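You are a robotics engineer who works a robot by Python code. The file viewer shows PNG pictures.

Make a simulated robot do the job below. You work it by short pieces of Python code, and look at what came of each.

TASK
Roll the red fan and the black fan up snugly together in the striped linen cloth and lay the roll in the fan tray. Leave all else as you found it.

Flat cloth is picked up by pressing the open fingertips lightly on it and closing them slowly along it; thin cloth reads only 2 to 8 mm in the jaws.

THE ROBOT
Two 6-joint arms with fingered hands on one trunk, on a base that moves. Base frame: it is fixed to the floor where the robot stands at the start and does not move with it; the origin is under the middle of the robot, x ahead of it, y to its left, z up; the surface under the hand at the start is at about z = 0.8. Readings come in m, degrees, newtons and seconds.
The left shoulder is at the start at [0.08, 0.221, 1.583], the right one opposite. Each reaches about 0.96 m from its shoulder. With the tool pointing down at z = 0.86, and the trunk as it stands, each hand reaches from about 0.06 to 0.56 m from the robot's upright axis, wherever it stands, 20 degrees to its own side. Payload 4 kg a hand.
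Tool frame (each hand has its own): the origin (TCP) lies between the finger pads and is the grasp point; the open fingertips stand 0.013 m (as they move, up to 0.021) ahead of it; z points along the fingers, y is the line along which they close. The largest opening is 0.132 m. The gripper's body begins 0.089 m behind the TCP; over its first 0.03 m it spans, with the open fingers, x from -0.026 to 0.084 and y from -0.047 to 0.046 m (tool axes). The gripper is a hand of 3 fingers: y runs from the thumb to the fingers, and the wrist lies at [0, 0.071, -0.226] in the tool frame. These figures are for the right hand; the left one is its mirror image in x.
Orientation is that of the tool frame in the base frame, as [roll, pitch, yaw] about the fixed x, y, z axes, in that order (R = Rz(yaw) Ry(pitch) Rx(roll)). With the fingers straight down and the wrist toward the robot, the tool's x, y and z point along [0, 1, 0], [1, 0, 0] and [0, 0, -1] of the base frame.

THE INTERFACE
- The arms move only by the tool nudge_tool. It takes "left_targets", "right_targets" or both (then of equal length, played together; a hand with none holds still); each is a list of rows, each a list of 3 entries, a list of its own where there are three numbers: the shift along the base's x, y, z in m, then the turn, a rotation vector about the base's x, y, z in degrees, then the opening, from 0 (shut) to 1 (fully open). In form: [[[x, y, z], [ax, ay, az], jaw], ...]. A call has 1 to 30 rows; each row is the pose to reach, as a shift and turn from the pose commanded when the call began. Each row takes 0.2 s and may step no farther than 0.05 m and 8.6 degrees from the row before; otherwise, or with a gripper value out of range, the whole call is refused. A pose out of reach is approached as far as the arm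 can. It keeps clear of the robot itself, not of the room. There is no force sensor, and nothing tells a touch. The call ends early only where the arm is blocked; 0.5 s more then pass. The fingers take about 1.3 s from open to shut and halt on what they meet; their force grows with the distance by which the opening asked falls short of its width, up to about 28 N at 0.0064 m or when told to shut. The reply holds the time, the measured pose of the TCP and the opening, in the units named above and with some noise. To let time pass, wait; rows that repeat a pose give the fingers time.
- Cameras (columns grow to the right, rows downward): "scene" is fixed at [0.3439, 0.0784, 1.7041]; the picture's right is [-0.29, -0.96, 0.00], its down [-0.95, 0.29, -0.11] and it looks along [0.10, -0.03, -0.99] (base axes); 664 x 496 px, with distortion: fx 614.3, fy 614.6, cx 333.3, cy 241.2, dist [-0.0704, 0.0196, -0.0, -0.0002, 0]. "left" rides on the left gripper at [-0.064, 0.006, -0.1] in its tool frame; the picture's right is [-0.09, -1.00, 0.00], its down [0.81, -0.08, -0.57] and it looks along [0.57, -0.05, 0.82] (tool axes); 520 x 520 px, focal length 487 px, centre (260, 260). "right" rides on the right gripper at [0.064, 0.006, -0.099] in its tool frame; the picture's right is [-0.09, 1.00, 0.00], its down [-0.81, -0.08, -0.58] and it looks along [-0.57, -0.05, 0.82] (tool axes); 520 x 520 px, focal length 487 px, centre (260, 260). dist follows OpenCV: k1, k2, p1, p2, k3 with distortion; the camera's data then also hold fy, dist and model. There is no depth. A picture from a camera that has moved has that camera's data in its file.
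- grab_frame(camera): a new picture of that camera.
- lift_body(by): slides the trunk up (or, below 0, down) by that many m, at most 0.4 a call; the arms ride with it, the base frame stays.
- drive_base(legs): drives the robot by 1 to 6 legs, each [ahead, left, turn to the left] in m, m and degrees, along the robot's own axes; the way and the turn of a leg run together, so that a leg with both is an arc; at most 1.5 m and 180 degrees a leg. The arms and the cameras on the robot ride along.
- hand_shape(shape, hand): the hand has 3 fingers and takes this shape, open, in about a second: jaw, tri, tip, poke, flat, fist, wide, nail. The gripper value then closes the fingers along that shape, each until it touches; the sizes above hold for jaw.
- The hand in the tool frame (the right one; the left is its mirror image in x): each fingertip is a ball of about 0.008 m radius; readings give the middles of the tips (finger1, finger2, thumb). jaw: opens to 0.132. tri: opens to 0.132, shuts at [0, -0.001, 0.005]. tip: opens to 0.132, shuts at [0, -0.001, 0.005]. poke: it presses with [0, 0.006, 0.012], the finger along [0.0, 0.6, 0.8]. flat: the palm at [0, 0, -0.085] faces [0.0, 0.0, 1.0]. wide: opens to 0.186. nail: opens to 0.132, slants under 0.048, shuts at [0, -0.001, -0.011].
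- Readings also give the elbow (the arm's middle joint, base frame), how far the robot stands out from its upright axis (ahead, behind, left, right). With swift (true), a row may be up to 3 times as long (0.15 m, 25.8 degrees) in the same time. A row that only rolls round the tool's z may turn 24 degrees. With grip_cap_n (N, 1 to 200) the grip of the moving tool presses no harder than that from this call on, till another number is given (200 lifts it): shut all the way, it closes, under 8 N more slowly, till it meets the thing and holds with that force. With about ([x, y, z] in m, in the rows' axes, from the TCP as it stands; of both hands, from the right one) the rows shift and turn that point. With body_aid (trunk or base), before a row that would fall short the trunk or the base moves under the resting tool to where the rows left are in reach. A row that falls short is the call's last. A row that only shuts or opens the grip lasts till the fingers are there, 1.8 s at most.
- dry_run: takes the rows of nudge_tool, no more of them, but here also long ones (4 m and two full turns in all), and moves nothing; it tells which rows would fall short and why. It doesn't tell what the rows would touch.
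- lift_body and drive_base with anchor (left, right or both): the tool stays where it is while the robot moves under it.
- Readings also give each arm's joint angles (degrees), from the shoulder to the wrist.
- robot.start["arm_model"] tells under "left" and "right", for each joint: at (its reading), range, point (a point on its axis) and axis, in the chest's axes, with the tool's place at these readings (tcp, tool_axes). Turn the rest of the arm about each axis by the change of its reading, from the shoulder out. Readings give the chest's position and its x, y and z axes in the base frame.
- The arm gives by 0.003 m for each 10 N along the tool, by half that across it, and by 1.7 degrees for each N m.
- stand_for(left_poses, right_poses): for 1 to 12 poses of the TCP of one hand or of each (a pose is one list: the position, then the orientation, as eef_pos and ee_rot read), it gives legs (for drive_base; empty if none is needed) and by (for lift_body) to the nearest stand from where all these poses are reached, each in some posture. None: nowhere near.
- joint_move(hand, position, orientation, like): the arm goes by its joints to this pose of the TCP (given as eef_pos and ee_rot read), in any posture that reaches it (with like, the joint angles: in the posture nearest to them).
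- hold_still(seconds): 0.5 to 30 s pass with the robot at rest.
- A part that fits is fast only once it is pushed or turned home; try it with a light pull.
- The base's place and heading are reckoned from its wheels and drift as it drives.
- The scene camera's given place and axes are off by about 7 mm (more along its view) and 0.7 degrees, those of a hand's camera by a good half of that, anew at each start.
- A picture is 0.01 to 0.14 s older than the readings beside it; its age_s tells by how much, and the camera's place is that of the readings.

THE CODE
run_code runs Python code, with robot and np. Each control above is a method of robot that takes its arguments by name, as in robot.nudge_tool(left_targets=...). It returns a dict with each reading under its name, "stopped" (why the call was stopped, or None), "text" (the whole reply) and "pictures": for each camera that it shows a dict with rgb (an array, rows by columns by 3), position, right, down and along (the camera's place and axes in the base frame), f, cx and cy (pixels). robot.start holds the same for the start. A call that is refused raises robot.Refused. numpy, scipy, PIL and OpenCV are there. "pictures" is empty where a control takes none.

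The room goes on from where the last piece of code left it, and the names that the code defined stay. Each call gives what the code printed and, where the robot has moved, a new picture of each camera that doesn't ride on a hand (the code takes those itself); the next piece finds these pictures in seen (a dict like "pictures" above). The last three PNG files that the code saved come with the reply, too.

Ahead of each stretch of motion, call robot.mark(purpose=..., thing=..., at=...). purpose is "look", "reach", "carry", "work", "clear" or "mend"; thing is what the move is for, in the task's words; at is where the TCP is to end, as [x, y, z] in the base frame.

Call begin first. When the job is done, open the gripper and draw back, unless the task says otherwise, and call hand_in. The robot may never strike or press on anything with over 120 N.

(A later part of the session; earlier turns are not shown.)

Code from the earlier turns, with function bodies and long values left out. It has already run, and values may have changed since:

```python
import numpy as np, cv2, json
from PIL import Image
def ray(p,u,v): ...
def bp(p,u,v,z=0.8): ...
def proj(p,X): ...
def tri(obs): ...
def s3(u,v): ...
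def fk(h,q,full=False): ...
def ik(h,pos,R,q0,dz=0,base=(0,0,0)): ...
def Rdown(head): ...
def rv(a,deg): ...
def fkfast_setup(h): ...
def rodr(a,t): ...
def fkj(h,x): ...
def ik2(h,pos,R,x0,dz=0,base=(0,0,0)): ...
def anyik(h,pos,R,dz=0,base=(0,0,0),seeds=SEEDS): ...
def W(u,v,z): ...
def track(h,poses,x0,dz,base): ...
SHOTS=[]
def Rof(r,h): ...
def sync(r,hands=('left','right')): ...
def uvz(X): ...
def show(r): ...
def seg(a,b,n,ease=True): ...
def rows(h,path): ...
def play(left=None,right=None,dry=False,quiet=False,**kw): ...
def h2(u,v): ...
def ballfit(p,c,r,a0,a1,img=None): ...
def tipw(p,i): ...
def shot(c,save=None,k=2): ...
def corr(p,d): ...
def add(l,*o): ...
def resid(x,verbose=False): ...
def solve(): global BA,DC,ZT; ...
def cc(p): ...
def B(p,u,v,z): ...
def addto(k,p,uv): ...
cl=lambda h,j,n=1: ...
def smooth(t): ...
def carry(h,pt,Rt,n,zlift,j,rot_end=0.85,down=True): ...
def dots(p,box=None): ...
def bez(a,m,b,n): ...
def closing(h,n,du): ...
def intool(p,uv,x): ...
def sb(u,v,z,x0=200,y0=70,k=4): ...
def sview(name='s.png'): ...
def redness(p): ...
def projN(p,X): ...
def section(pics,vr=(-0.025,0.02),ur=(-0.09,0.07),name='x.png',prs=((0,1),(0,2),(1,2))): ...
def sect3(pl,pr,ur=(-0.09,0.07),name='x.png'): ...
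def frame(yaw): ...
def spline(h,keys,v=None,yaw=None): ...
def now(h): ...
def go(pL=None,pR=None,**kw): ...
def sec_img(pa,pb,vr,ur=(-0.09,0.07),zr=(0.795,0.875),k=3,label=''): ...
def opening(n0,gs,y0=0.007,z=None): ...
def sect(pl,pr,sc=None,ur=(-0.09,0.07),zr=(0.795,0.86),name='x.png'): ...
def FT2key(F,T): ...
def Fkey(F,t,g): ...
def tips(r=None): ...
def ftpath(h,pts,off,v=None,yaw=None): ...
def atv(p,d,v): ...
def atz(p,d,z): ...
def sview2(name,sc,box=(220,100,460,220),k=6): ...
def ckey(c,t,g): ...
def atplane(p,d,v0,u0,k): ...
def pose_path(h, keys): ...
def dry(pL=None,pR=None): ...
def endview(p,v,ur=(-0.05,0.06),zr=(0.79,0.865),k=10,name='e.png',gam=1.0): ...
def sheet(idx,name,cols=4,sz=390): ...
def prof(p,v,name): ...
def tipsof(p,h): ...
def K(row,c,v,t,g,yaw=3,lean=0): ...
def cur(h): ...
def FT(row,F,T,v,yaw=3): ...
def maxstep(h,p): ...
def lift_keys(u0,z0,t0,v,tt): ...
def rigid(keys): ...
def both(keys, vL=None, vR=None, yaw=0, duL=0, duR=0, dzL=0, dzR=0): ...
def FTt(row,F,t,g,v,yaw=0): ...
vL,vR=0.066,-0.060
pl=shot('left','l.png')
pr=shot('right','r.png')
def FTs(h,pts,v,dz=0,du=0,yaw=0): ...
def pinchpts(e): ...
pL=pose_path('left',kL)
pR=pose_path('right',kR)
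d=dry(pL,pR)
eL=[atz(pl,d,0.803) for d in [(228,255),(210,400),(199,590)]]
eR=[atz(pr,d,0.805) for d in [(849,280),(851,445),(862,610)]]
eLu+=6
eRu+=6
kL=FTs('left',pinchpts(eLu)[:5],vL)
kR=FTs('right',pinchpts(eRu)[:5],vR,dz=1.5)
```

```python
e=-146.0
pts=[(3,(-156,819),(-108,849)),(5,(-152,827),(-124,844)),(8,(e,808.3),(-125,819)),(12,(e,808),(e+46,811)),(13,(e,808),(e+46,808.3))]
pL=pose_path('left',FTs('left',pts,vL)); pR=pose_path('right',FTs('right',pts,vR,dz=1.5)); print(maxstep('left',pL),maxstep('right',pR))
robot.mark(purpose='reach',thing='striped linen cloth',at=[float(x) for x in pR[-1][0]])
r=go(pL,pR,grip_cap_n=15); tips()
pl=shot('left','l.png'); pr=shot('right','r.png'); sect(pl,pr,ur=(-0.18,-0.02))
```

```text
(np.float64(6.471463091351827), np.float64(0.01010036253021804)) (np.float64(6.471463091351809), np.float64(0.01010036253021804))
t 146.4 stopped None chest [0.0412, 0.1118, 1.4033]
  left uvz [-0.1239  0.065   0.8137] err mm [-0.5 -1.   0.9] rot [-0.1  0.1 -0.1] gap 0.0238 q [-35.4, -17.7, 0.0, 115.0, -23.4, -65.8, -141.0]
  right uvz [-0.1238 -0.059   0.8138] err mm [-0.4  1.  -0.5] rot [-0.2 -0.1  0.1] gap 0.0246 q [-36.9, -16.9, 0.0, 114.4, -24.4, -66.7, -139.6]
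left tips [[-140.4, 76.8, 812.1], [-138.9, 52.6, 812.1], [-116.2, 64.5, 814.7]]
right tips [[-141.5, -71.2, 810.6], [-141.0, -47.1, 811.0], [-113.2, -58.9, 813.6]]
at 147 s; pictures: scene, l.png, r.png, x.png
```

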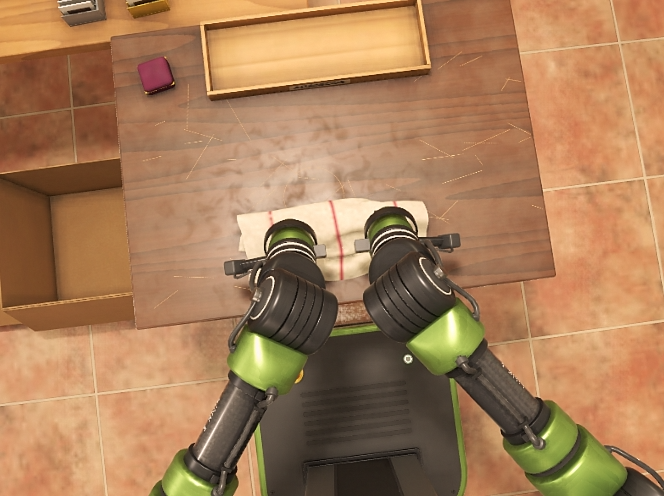

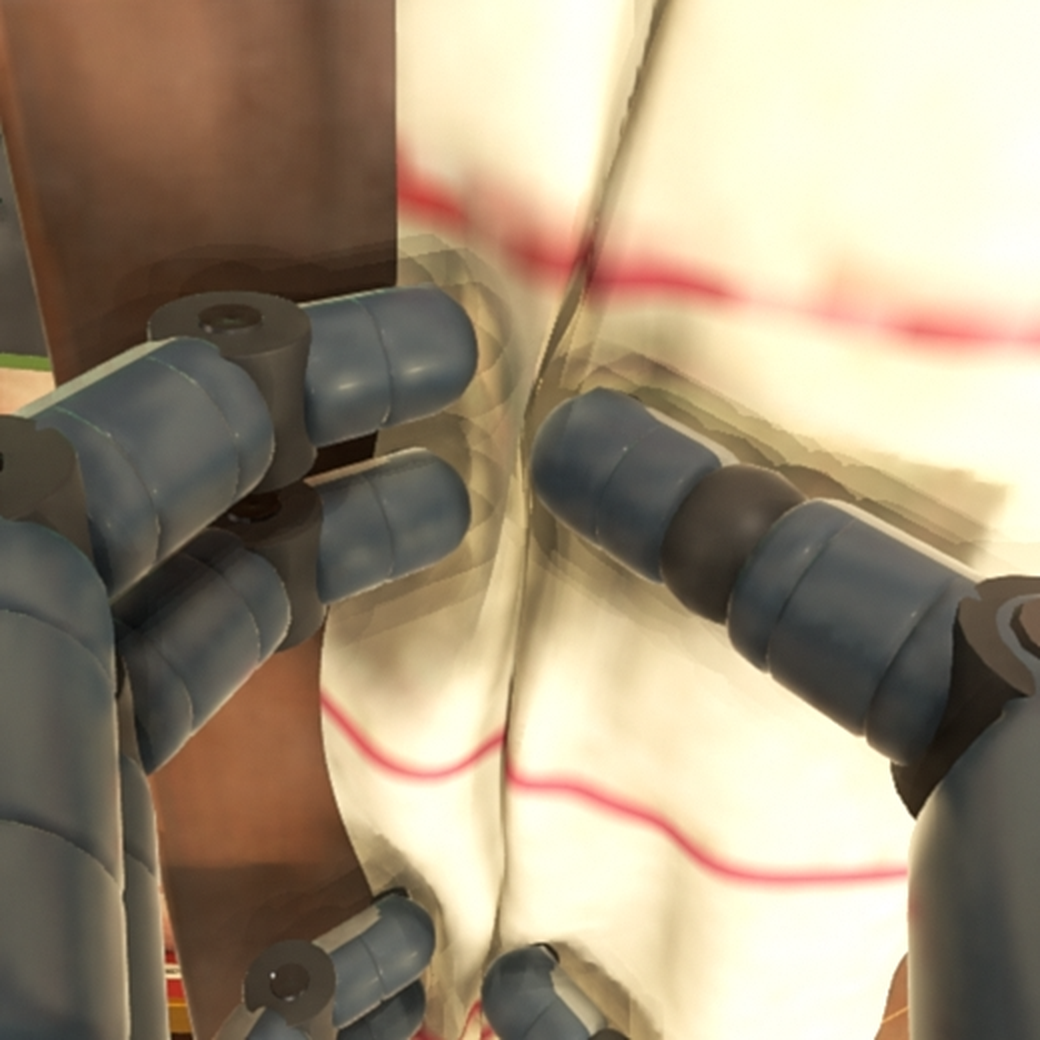

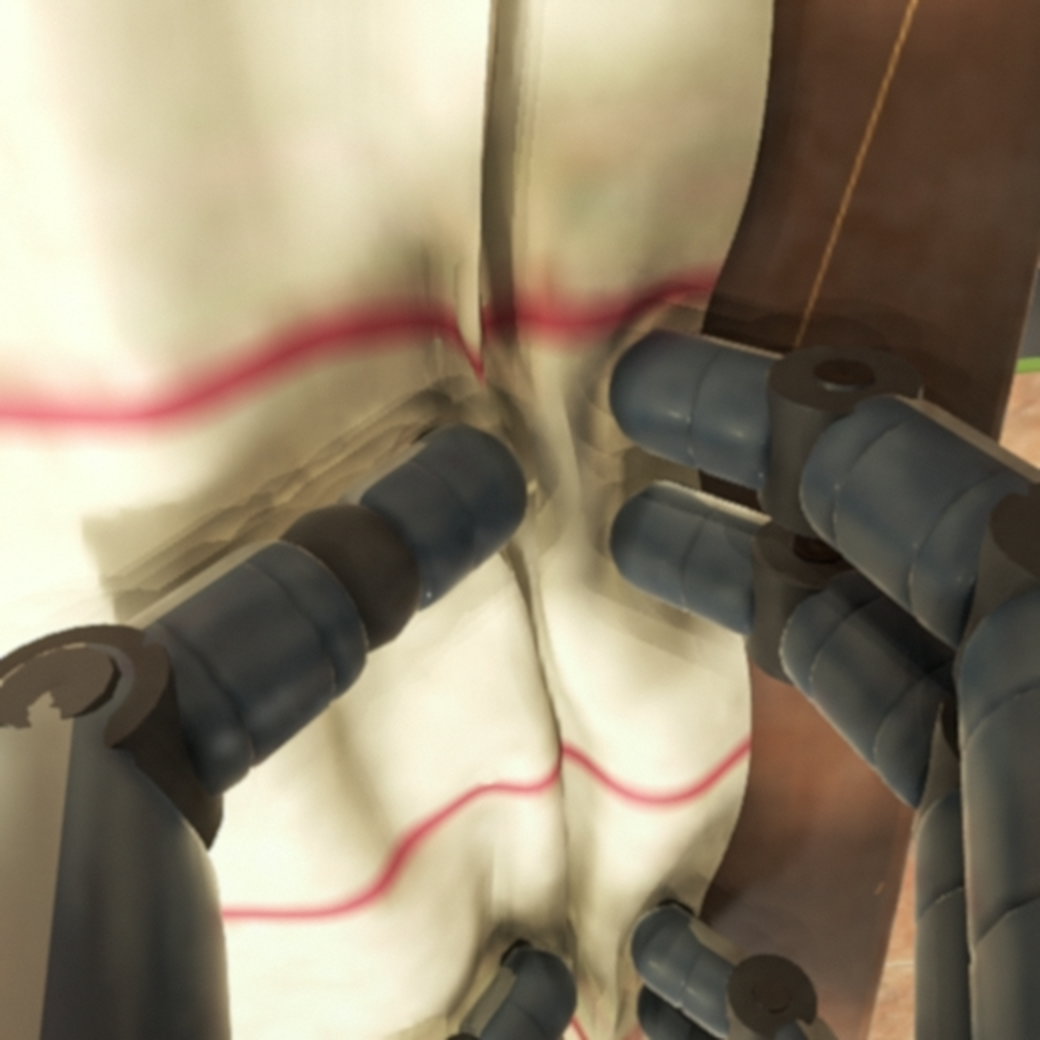

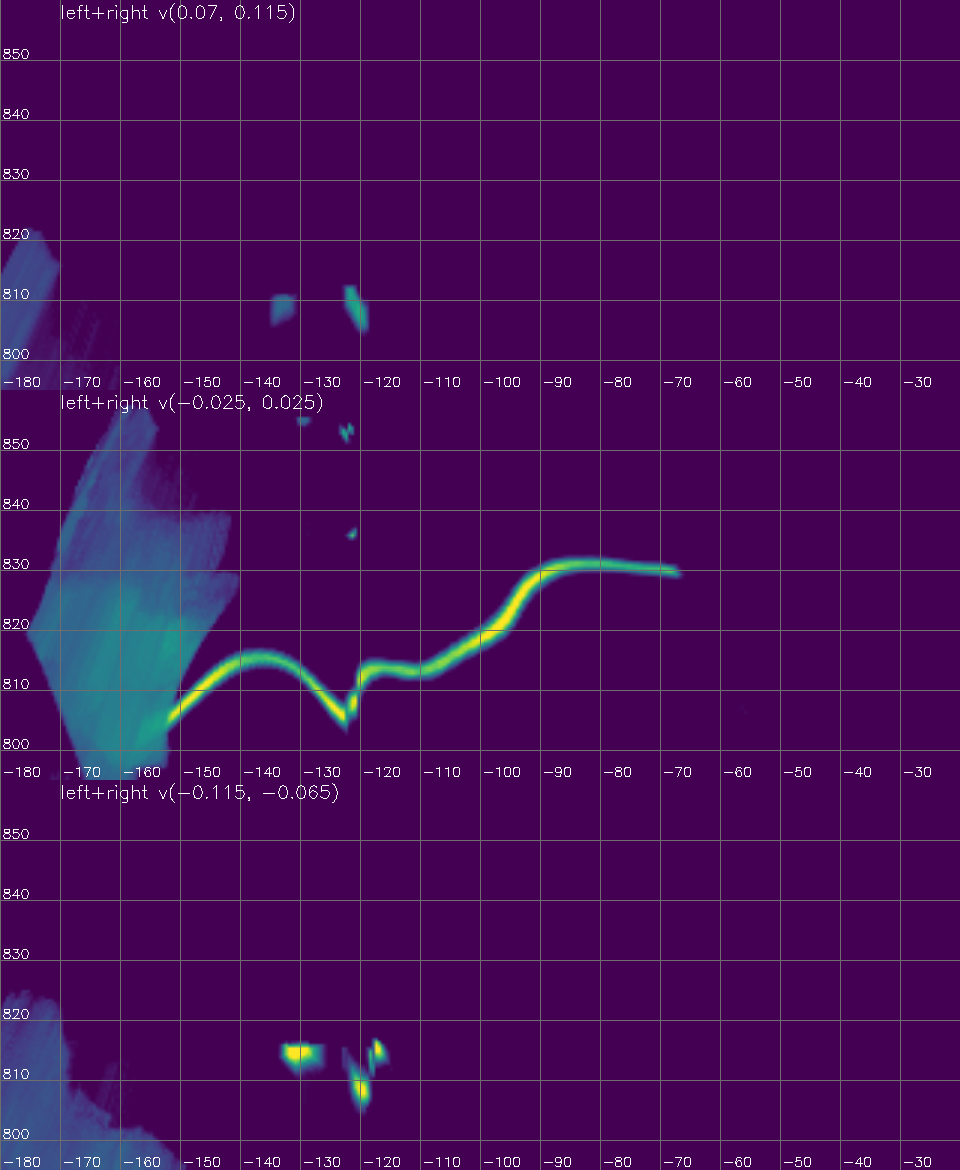

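```python
pts=[(2,(-151,819),(-109,825)),(5,(-170,818),(-132,815)),(6,(-171,814),(-133,808)),(10,(-190,814),(-157,808)),(12,(-182,819),(-142,820)),(15,(-172,815),(-120,817))]
pL=pose_path('left',FTs('left',pts,vL)); pR=pose_path('right',FTs('right',pts,vR,dz=1.2)); print(maxstep('left',pL),maxstep('right',pR)); d=dry(pL,pR); print(d)
if d.startswith('every') and maxstep('left',pL)[0]<8.6:
    robot.mark(purpose='work',thing='striped linen cloth',at=[float(x) for x in pR[-1][0]])
    r=go(pL,pR); tips()
    pl=shot('left','l.png'); pr=shot('right','r.png'); sect(pl,pr,ur=(-0.19,-0.03))
```

```text
(np.float64(6.228539861766284), np.float64(0.010017316151989175)) (np.float64(6.228539861766284), np.float64(0.009826208357283246))
every row is in reach
t 150.6 stopped None chest [0.0409, 0.1118, 1.4034]
  left uvz [-0.1467  0.0643  0.8212] err mm [-0.1 -1.7  0.6] rot [-0.4  0.2  0.3] gap 0.0338 q [-39.2, -21.5, 0.0, 118.8, -26.6, -66.0, -136.4]
  right uvz [-0.1468 -0.0595  0.8206] err mm [-0.2  0.5 -1.2] rot [ 0.  -0.1  0.1] gap 0.0337 q [-41.1, -20.7, 0.0, 118.0, -27.9, -66.9, -134.8]
left tips [[-171.5, 76.7, 815.8], [-171.2, 51.8, 816.1], [-118.7, 64.3, 816.2]]
right tips [[-172.7, -72.0, 815.5], [-172.1, -47.3, 815.7], [-120.7, -59.5, 815.9]]
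at 151 s; pictures: scene, l.png, r.png, x.png
```

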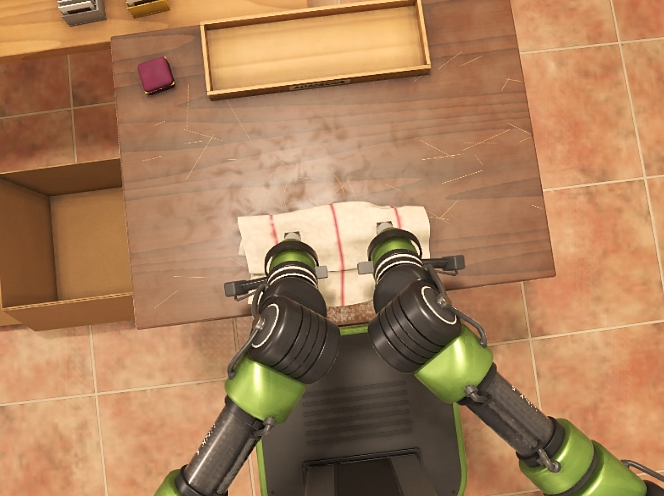

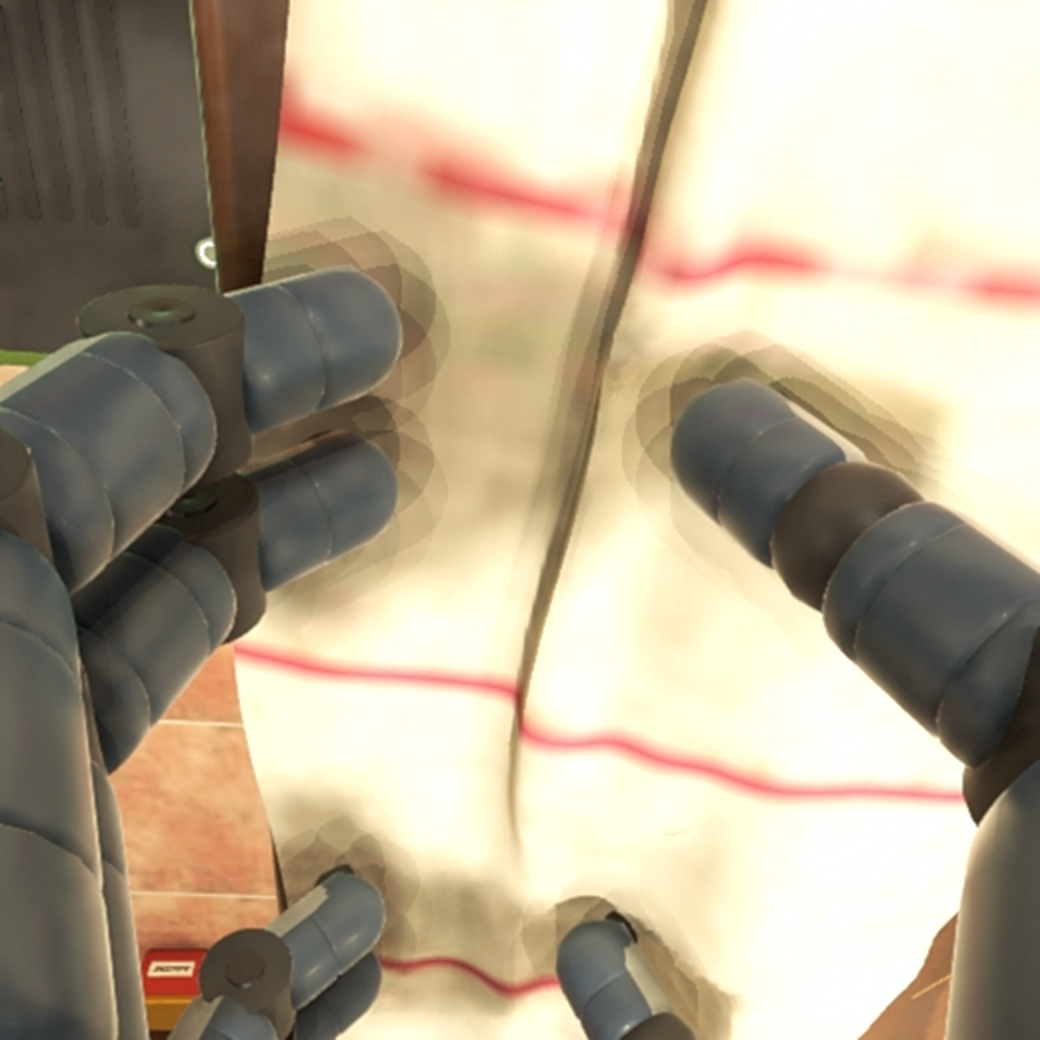

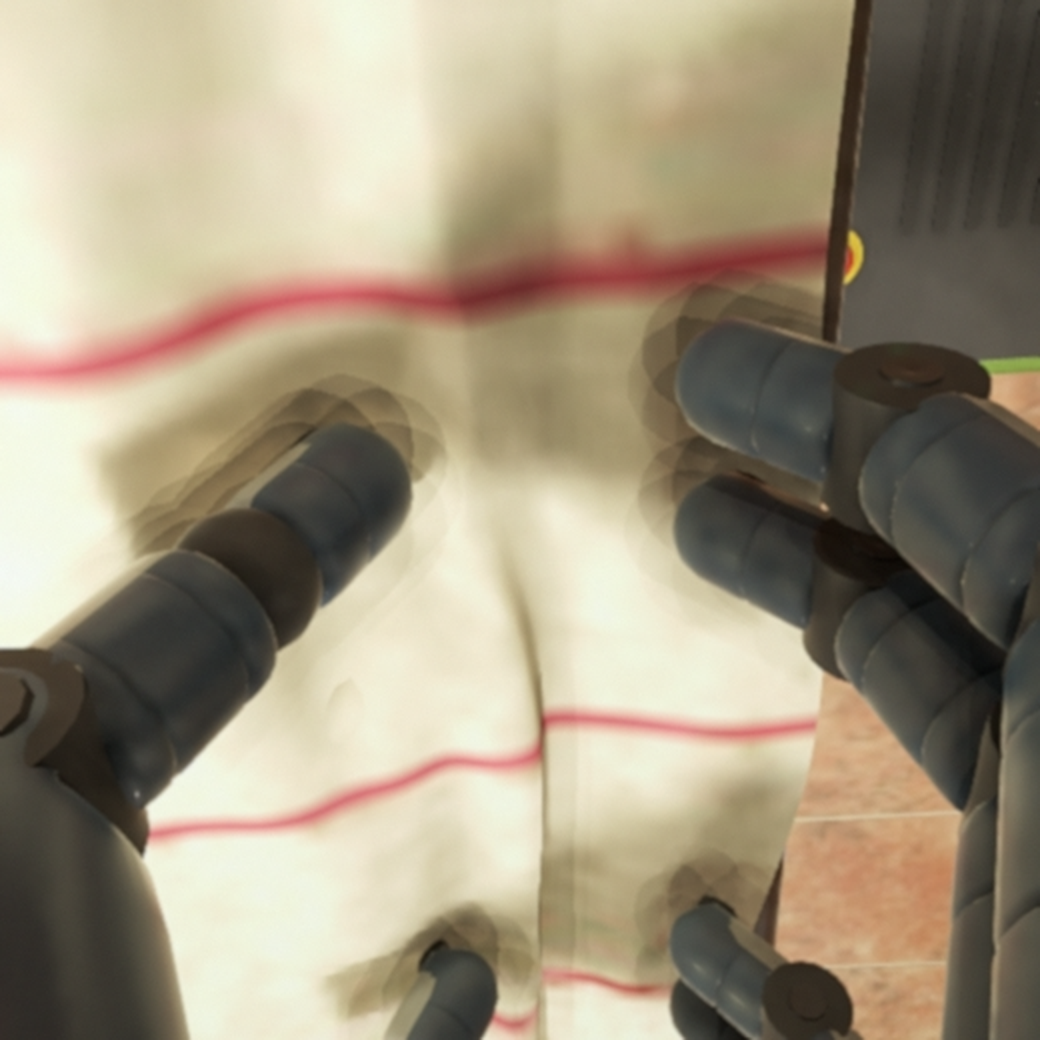

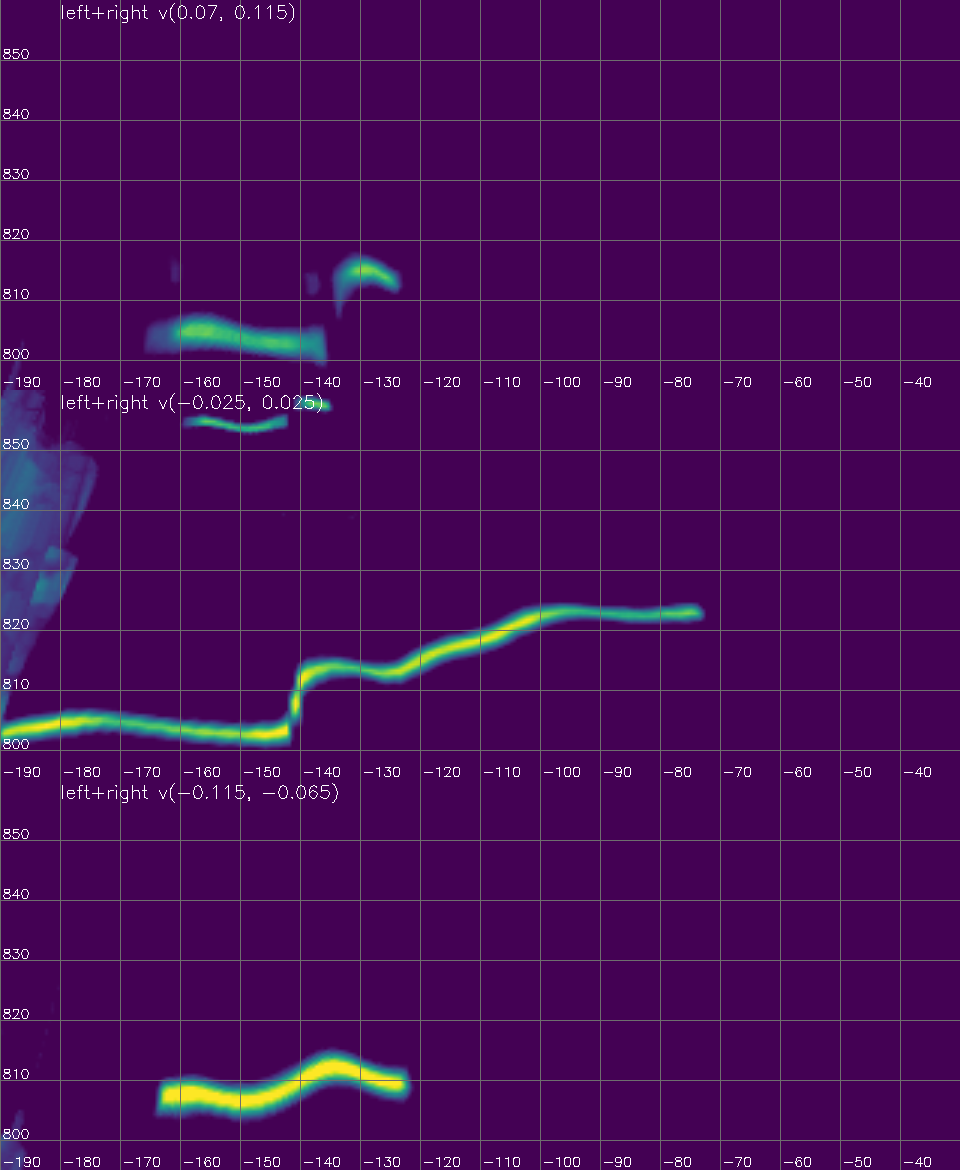

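```python
print([atz(pl,d,0.803).tolist() for d in [(280,110),(265,280),(235,650)]],[atz(pr,d,0.804).tolist() for d in [(832,240),(823,340),(820,690)]])
print('table edge',atz(pl,(217,285),0.801),atz(pr,(840,340),0.801))
def pinch(f0,t0,z=808.3,dzT=0.8,n=7,tm=0):
    t1=t0-tm
    return [(2,(f0,z+4.5),(t0,z+5+dzT)),(4,(f0+0.5,z),(t0,z+dzT)),(4+n//2,((f0+t1-17)/2,z),((t0+t1)/2,z+dzT)),(4+n,(t1-17,z+0.2),(t1,z+0.2+dzT*0.5))]
kL=FTs('left',pinch(-178,-135),vL); kR=FTs('right',pinch(-181,-137),vR,dz=1.5)
pL=pose_path('left',kL); pR=pose_path('right',kR); 
for p_ in (pL,pR): p_[-1][2]=0; p_.append(list(p_[-1]))
print(maxstep('left',pL),dry(pL,pR))
```

```text
[[-178.0, 99.0, 803.0], [-181.0, 77.5, 803.0], [-189.8, 9.6, 803.0]] [[-185.9, -82.6, 804.0], [-186.0, -68.7, 804.0], [-191.7, -1.2, 804.0]]
table edge [-187.8   75.3  801. ] [-189.3  -67.   801. ]
(np.float64(0.6822215319544029), np.float64(0.007269983501649345)) every row is in reach
at 151 s; pictures: scene
```

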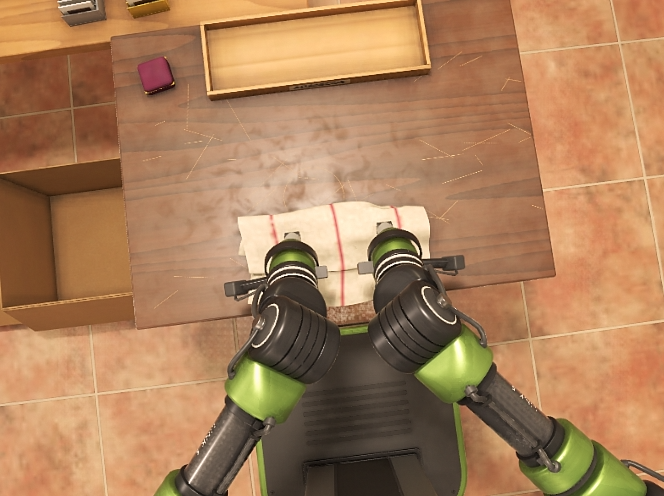

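```python
def pinch2(f0,t0,z=808.3,dzT=0.8,n=7,tm=0):
    t1=t0-tm
    return [(2,(f0,z+11),(t0+6,z+15)),(5,(f0+0.5,z),(t0,z+dzT)),(5+n//2,((f0+t1-17)/2,z),((t0+t1)/2,z+dzT)),(5+n,(t1-17,z+0.2),(t1,z+0.2+dzT*0.5))]
pL=pose_path('left',FTs('left',pinch2(-177,-133,tm=2),vL)); pR=pose_path('right',FTs('right',pinch2(-181,-136,tm=2),vR,dz=1.5))
for p_ in (pL,pR): p_[-1][2]=0; p_.append(list(p_[-1]))
robot.mark(purpose='reach',thing='striped linen cloth',at=[float(x) for x in pR[-1][0]])
r=go(pL,pR,grip_cap_n=15); tips()
pl=shot('left','l.png'); pr=shot('right','r.png'); sect(pl,pr,ur=(-0.19,-0.03))
```

```text
t 153.9 stopped None chest [0.0408, 0.1119, 1.4034]
  left uvz [-0.1436  0.0643  0.8132] err mm [ 0.2 -1.7 -0.1] rot [ 0.  -0.1  0.1] gap 0.0031 q [-37.3, -19.4, 0.0, 116.6, -23.5, -67.6, -139.2]
  right uvz [-0.1475 -0.0599  0.8146] err mm [-0.8  0.1 -0.2] rot [0.1 0.  0.1] gap 0.0035 q [-39.2, -19.0, 0.0, 116.4, -24.2, -68.6, -137.7]
left tips [[-149.4, 76.5, 810.6], [-149.5, 52.3, 808.8], [-141.2, 64.3, 811.6]]
right tips [[-152.8, -71.1, 811.7], [-153.3, -47.6, 810.4], [-145.5, -60.7, 814.1]]
at 154 s; pictures: scene, l.png, r.png, x.png
```

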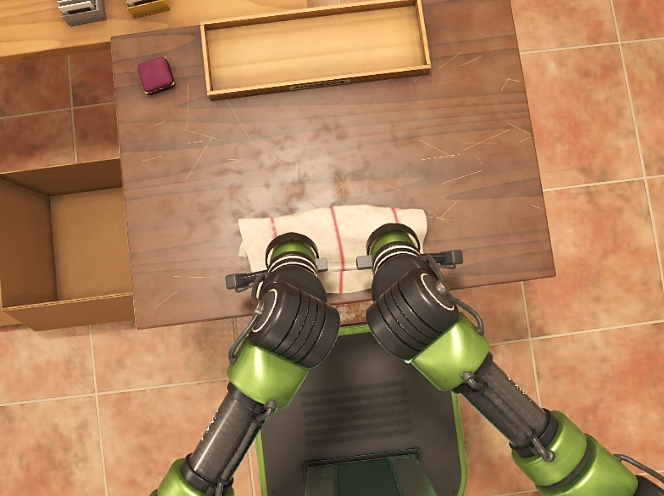

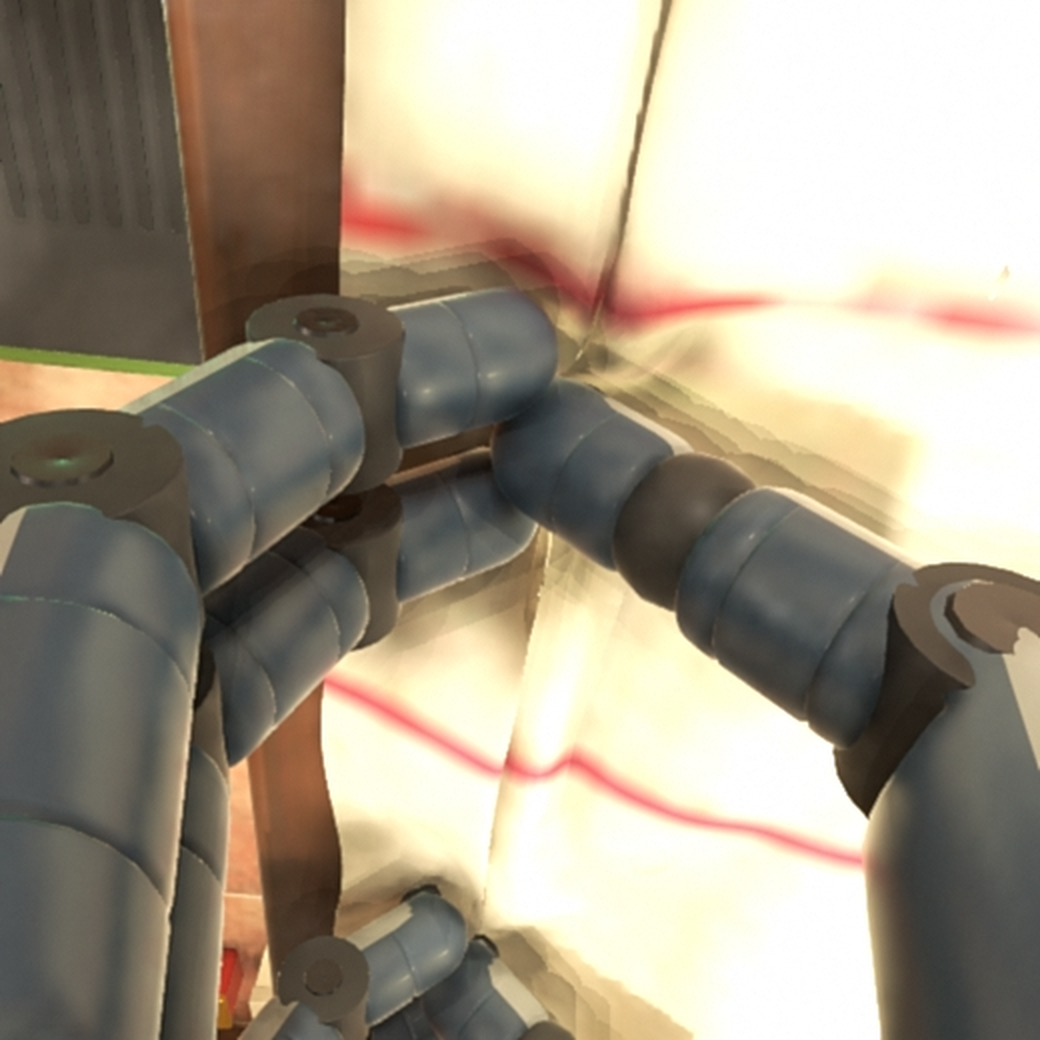

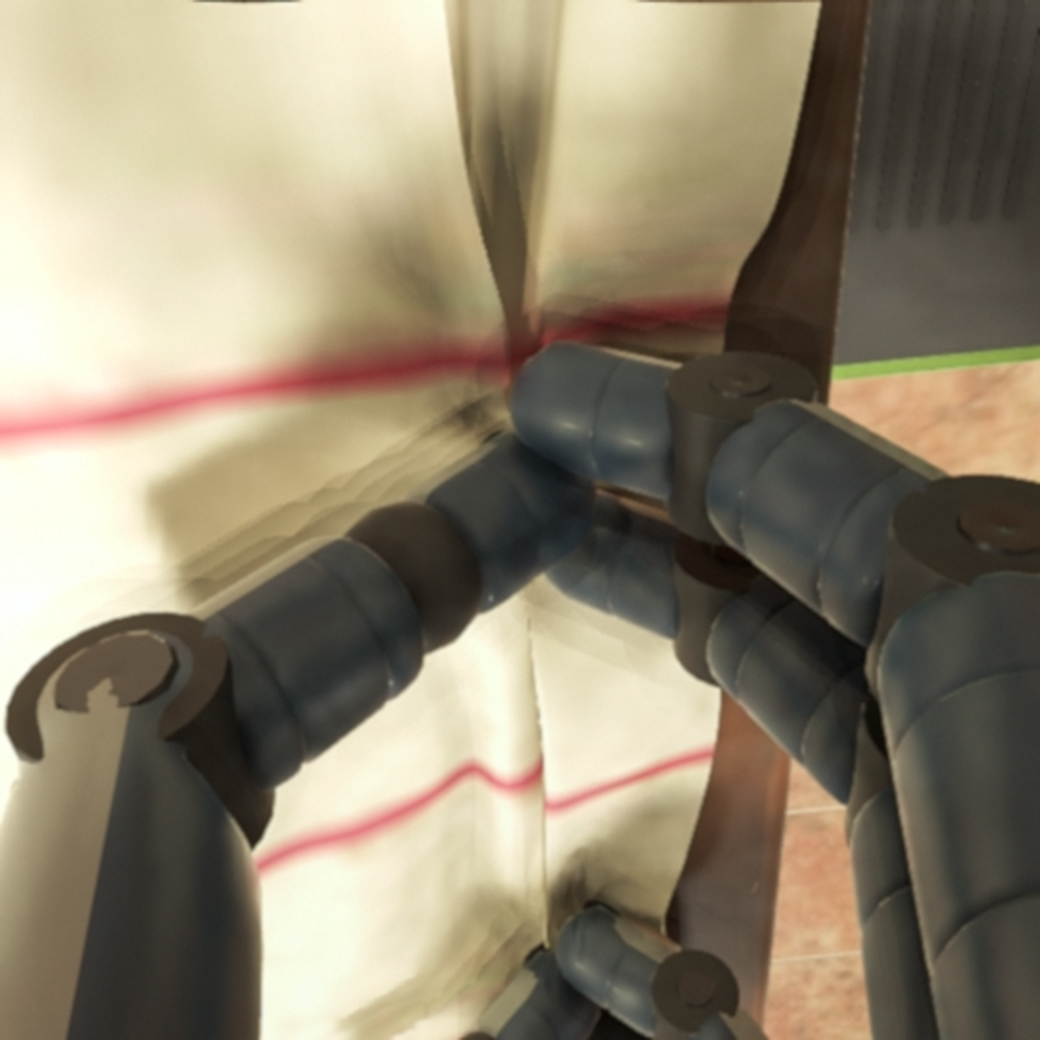

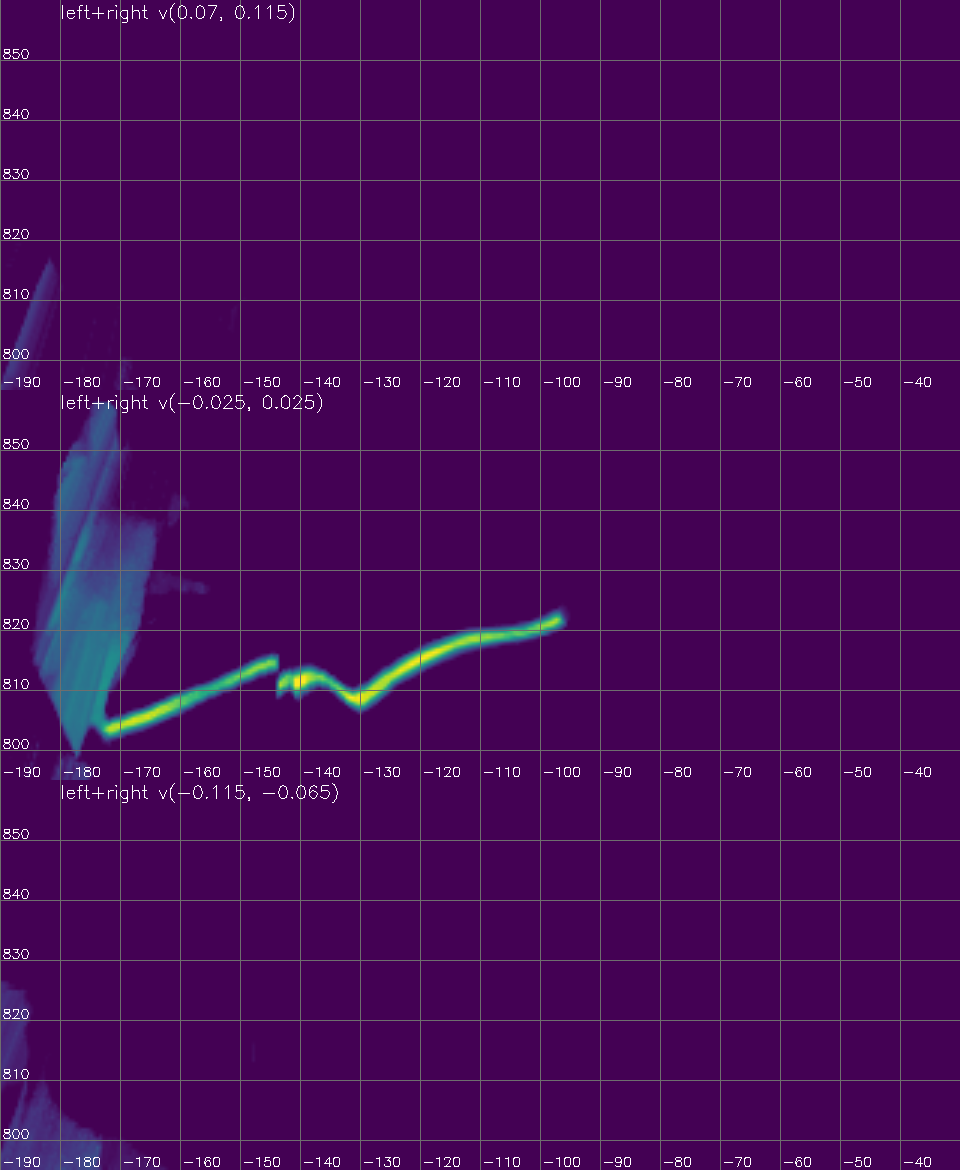

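```python
for i in (16,18,20,23,26):
    r_=SHOTS[i]['r']; print('t',r_['time'])
    for h in ('left','right'):
        print('  ',h,np.round(1000*uvz(np.array(r_[h+'_eef_pos'])),1),'gap',r_[h+'_finger_gap'],[np.round(1000*uvz(np.array(r_[h+'_eef_pos'])+Rof(r_,h)@np.array(t)),1)[[0,2]].tolist() for t in r_[h+'_fingertips']])
a=Image.new('RGB',(1560,1040))
for j,i in enumerate((18,20,23,19,21,24)): a.paste(Image.fromarray(SHOTS[i]['rgb']),((j%3)*520,(j//3)*520))
a.save('a.png'); sview2('s.png',shot('scene'),(220,170,460,330),5) if False else None
sc=shot('scene'); Image.fromarray(sc['rgb']).crop((210,170,470,340)).resize((1300,850),Image.LANCZOS).save('s.png')
```

```text
t 28.2
   left [-125.6   77.5  832.8] gap 0.0315 [[-148.4, 827.9], [-149.7, 827.7], [-99.9, 828.5]]
   right [-127.   -73.5  833. ] gap 0.0338 [[-152.0, 827.6], [-152.0, 827.4], [-101.7, 829.1]]
t 29.6
   left [-119.5   75.8  815.6] gap 0.0315 [[-142.3, 810.7], [-143.7, 810.7], [-93.8, 811.3]]
   right [-124.1  -72.7  814.6] gap 0.0339 [[-149.1, 809.2], [-149.1, 809.0], [-98.8, 810.7]]
t 33.2
   left [-105.7   76.5  814.2] gap 0.0077 [[-111.4, 812.0], [-111.6, 810.9], [-100.7, 814.3]]
   right [-107.7  -71.7  814.5] gap 0.0 [[-109.3, 809.4], [-110.2, 809.2], [-105.3, 810.6]]
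t 40.2
   left [-107.    77.4  813.6] gap 0.0077 [[-112.6, 810.4], [-112.8, 810.3], [-102.0, 813.7]]
   right [-105.3  -72.7  813.5] gap 0.0066 [[-111.6, 810.4], [-112.1, 809.8], [-100.4, 814.2]]
t 44.5
   left [ 20.4  75.7 825.8] gap 0.0031 [[14.0, 826.4], [13.5, 825.9], [23.2, 822.3]]
   right [  5.  -72.3 826.3] gap 0.0048 [[-2.0, 827.2], [-3.2, 826.6], [7.2, 823.3]]
at 154 s; pictures: a.png, s.png
```

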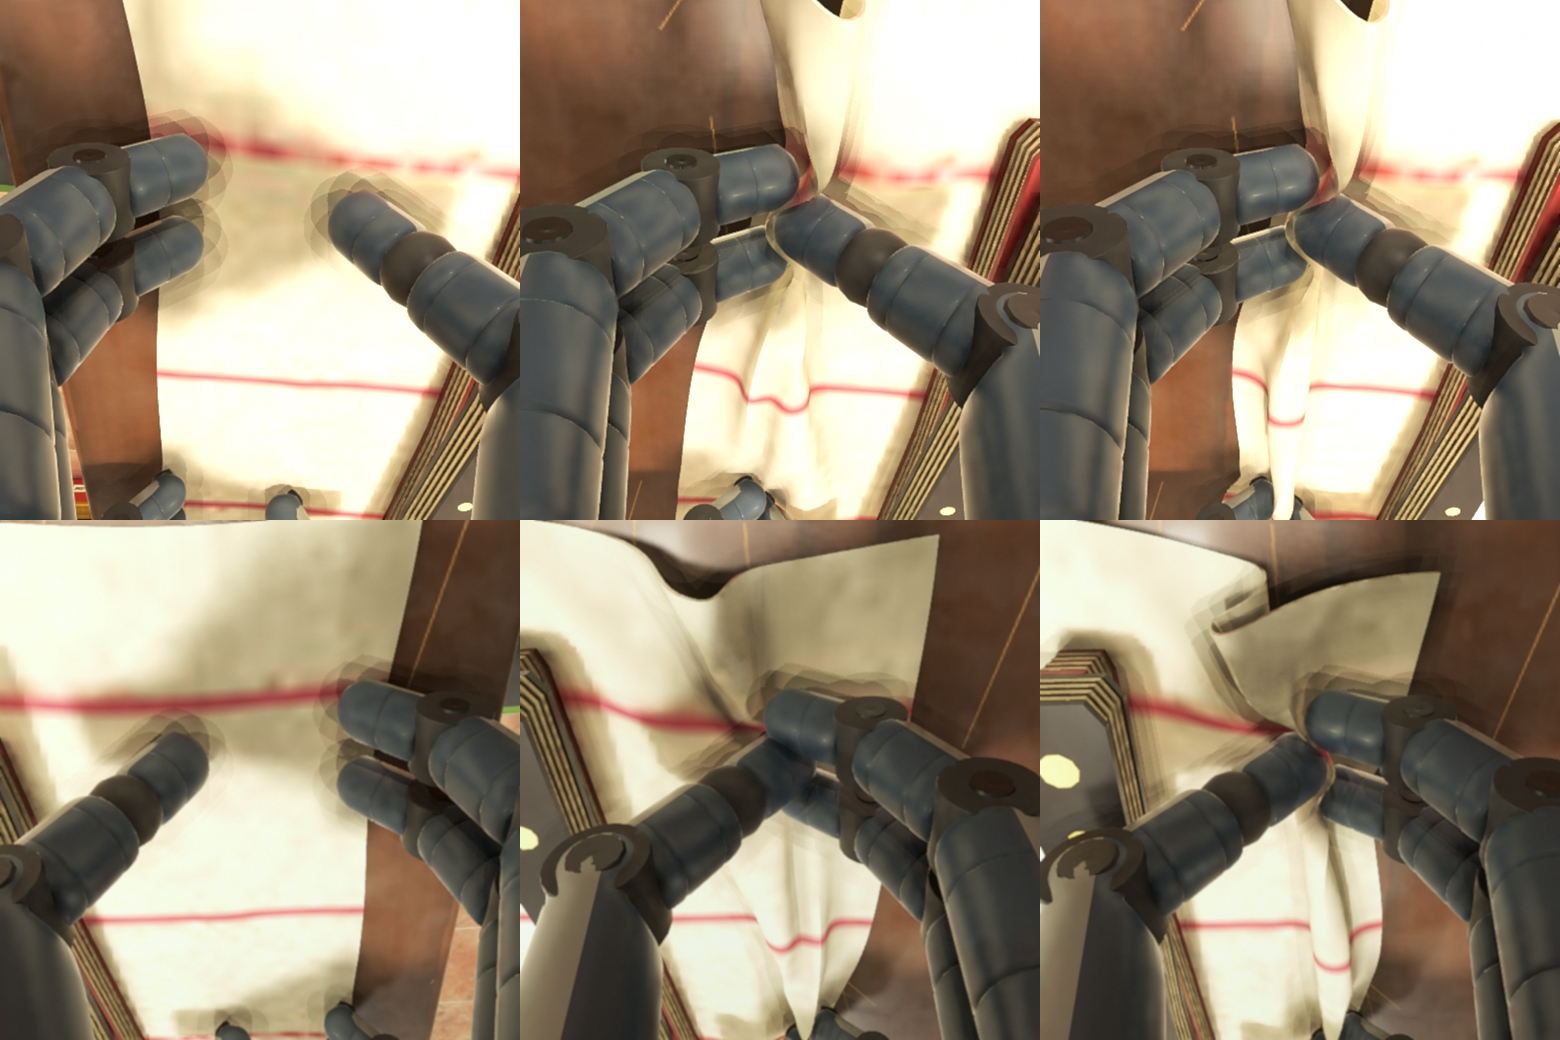

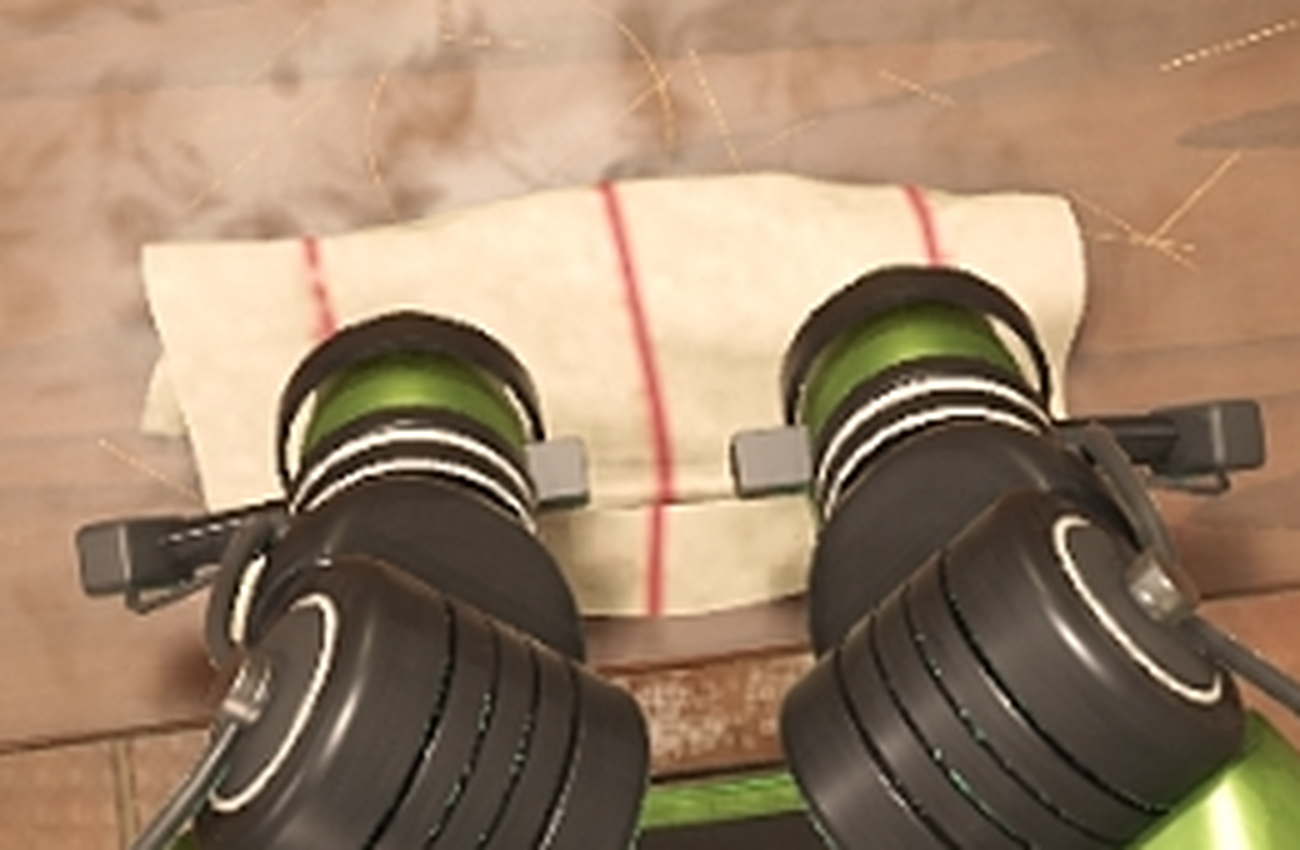

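```python
pL,pR=rigid([(4,0.003,0,0.020,0,0)])
robot.mark(purpose='work',thing='striped linen cloth',at=[float(x) for x in pR[-1][0]])
r=go(pL,pR); tips()
pl=shot('left','l.png'); pr=shot('right','r.png'); sect(pl,pr,ur=(-0.19,-0.03))
```

```text
t 155.6 stopped None chest [0.0409, 0.1118, 1.4034]
  left uvz [-0.1396  0.064   0.833 ] err mm [ 1.1 -2.  -0.3] rot [ 0.  -0.1  0.1] gap 0.0024 q [-37.0, -18.8, 0.0, 119.4, -22.8, -70.7, -141.0]
  right uvz [-0.1447 -0.058   0.8342] err mm [-0.9  2.  -0.6] rot [0.1 0.  0.1] gap 0.0002 q [-38.7, -18.6, 0.0, 119.3, -23.5, -71.4, -139.6]
left tips [[-143.5, 76.3, 830.1], [-145.6, 52.0, 828.6], [-136.7, 63.9, 833.2]]
right tips [[-148.9, -69.8, 830.8], [-148.8, -46.1, 830.6], [-143.8, -58.1, 834.1]]
at 156 s; pictures: scene, l.png, r.png, x.png
```

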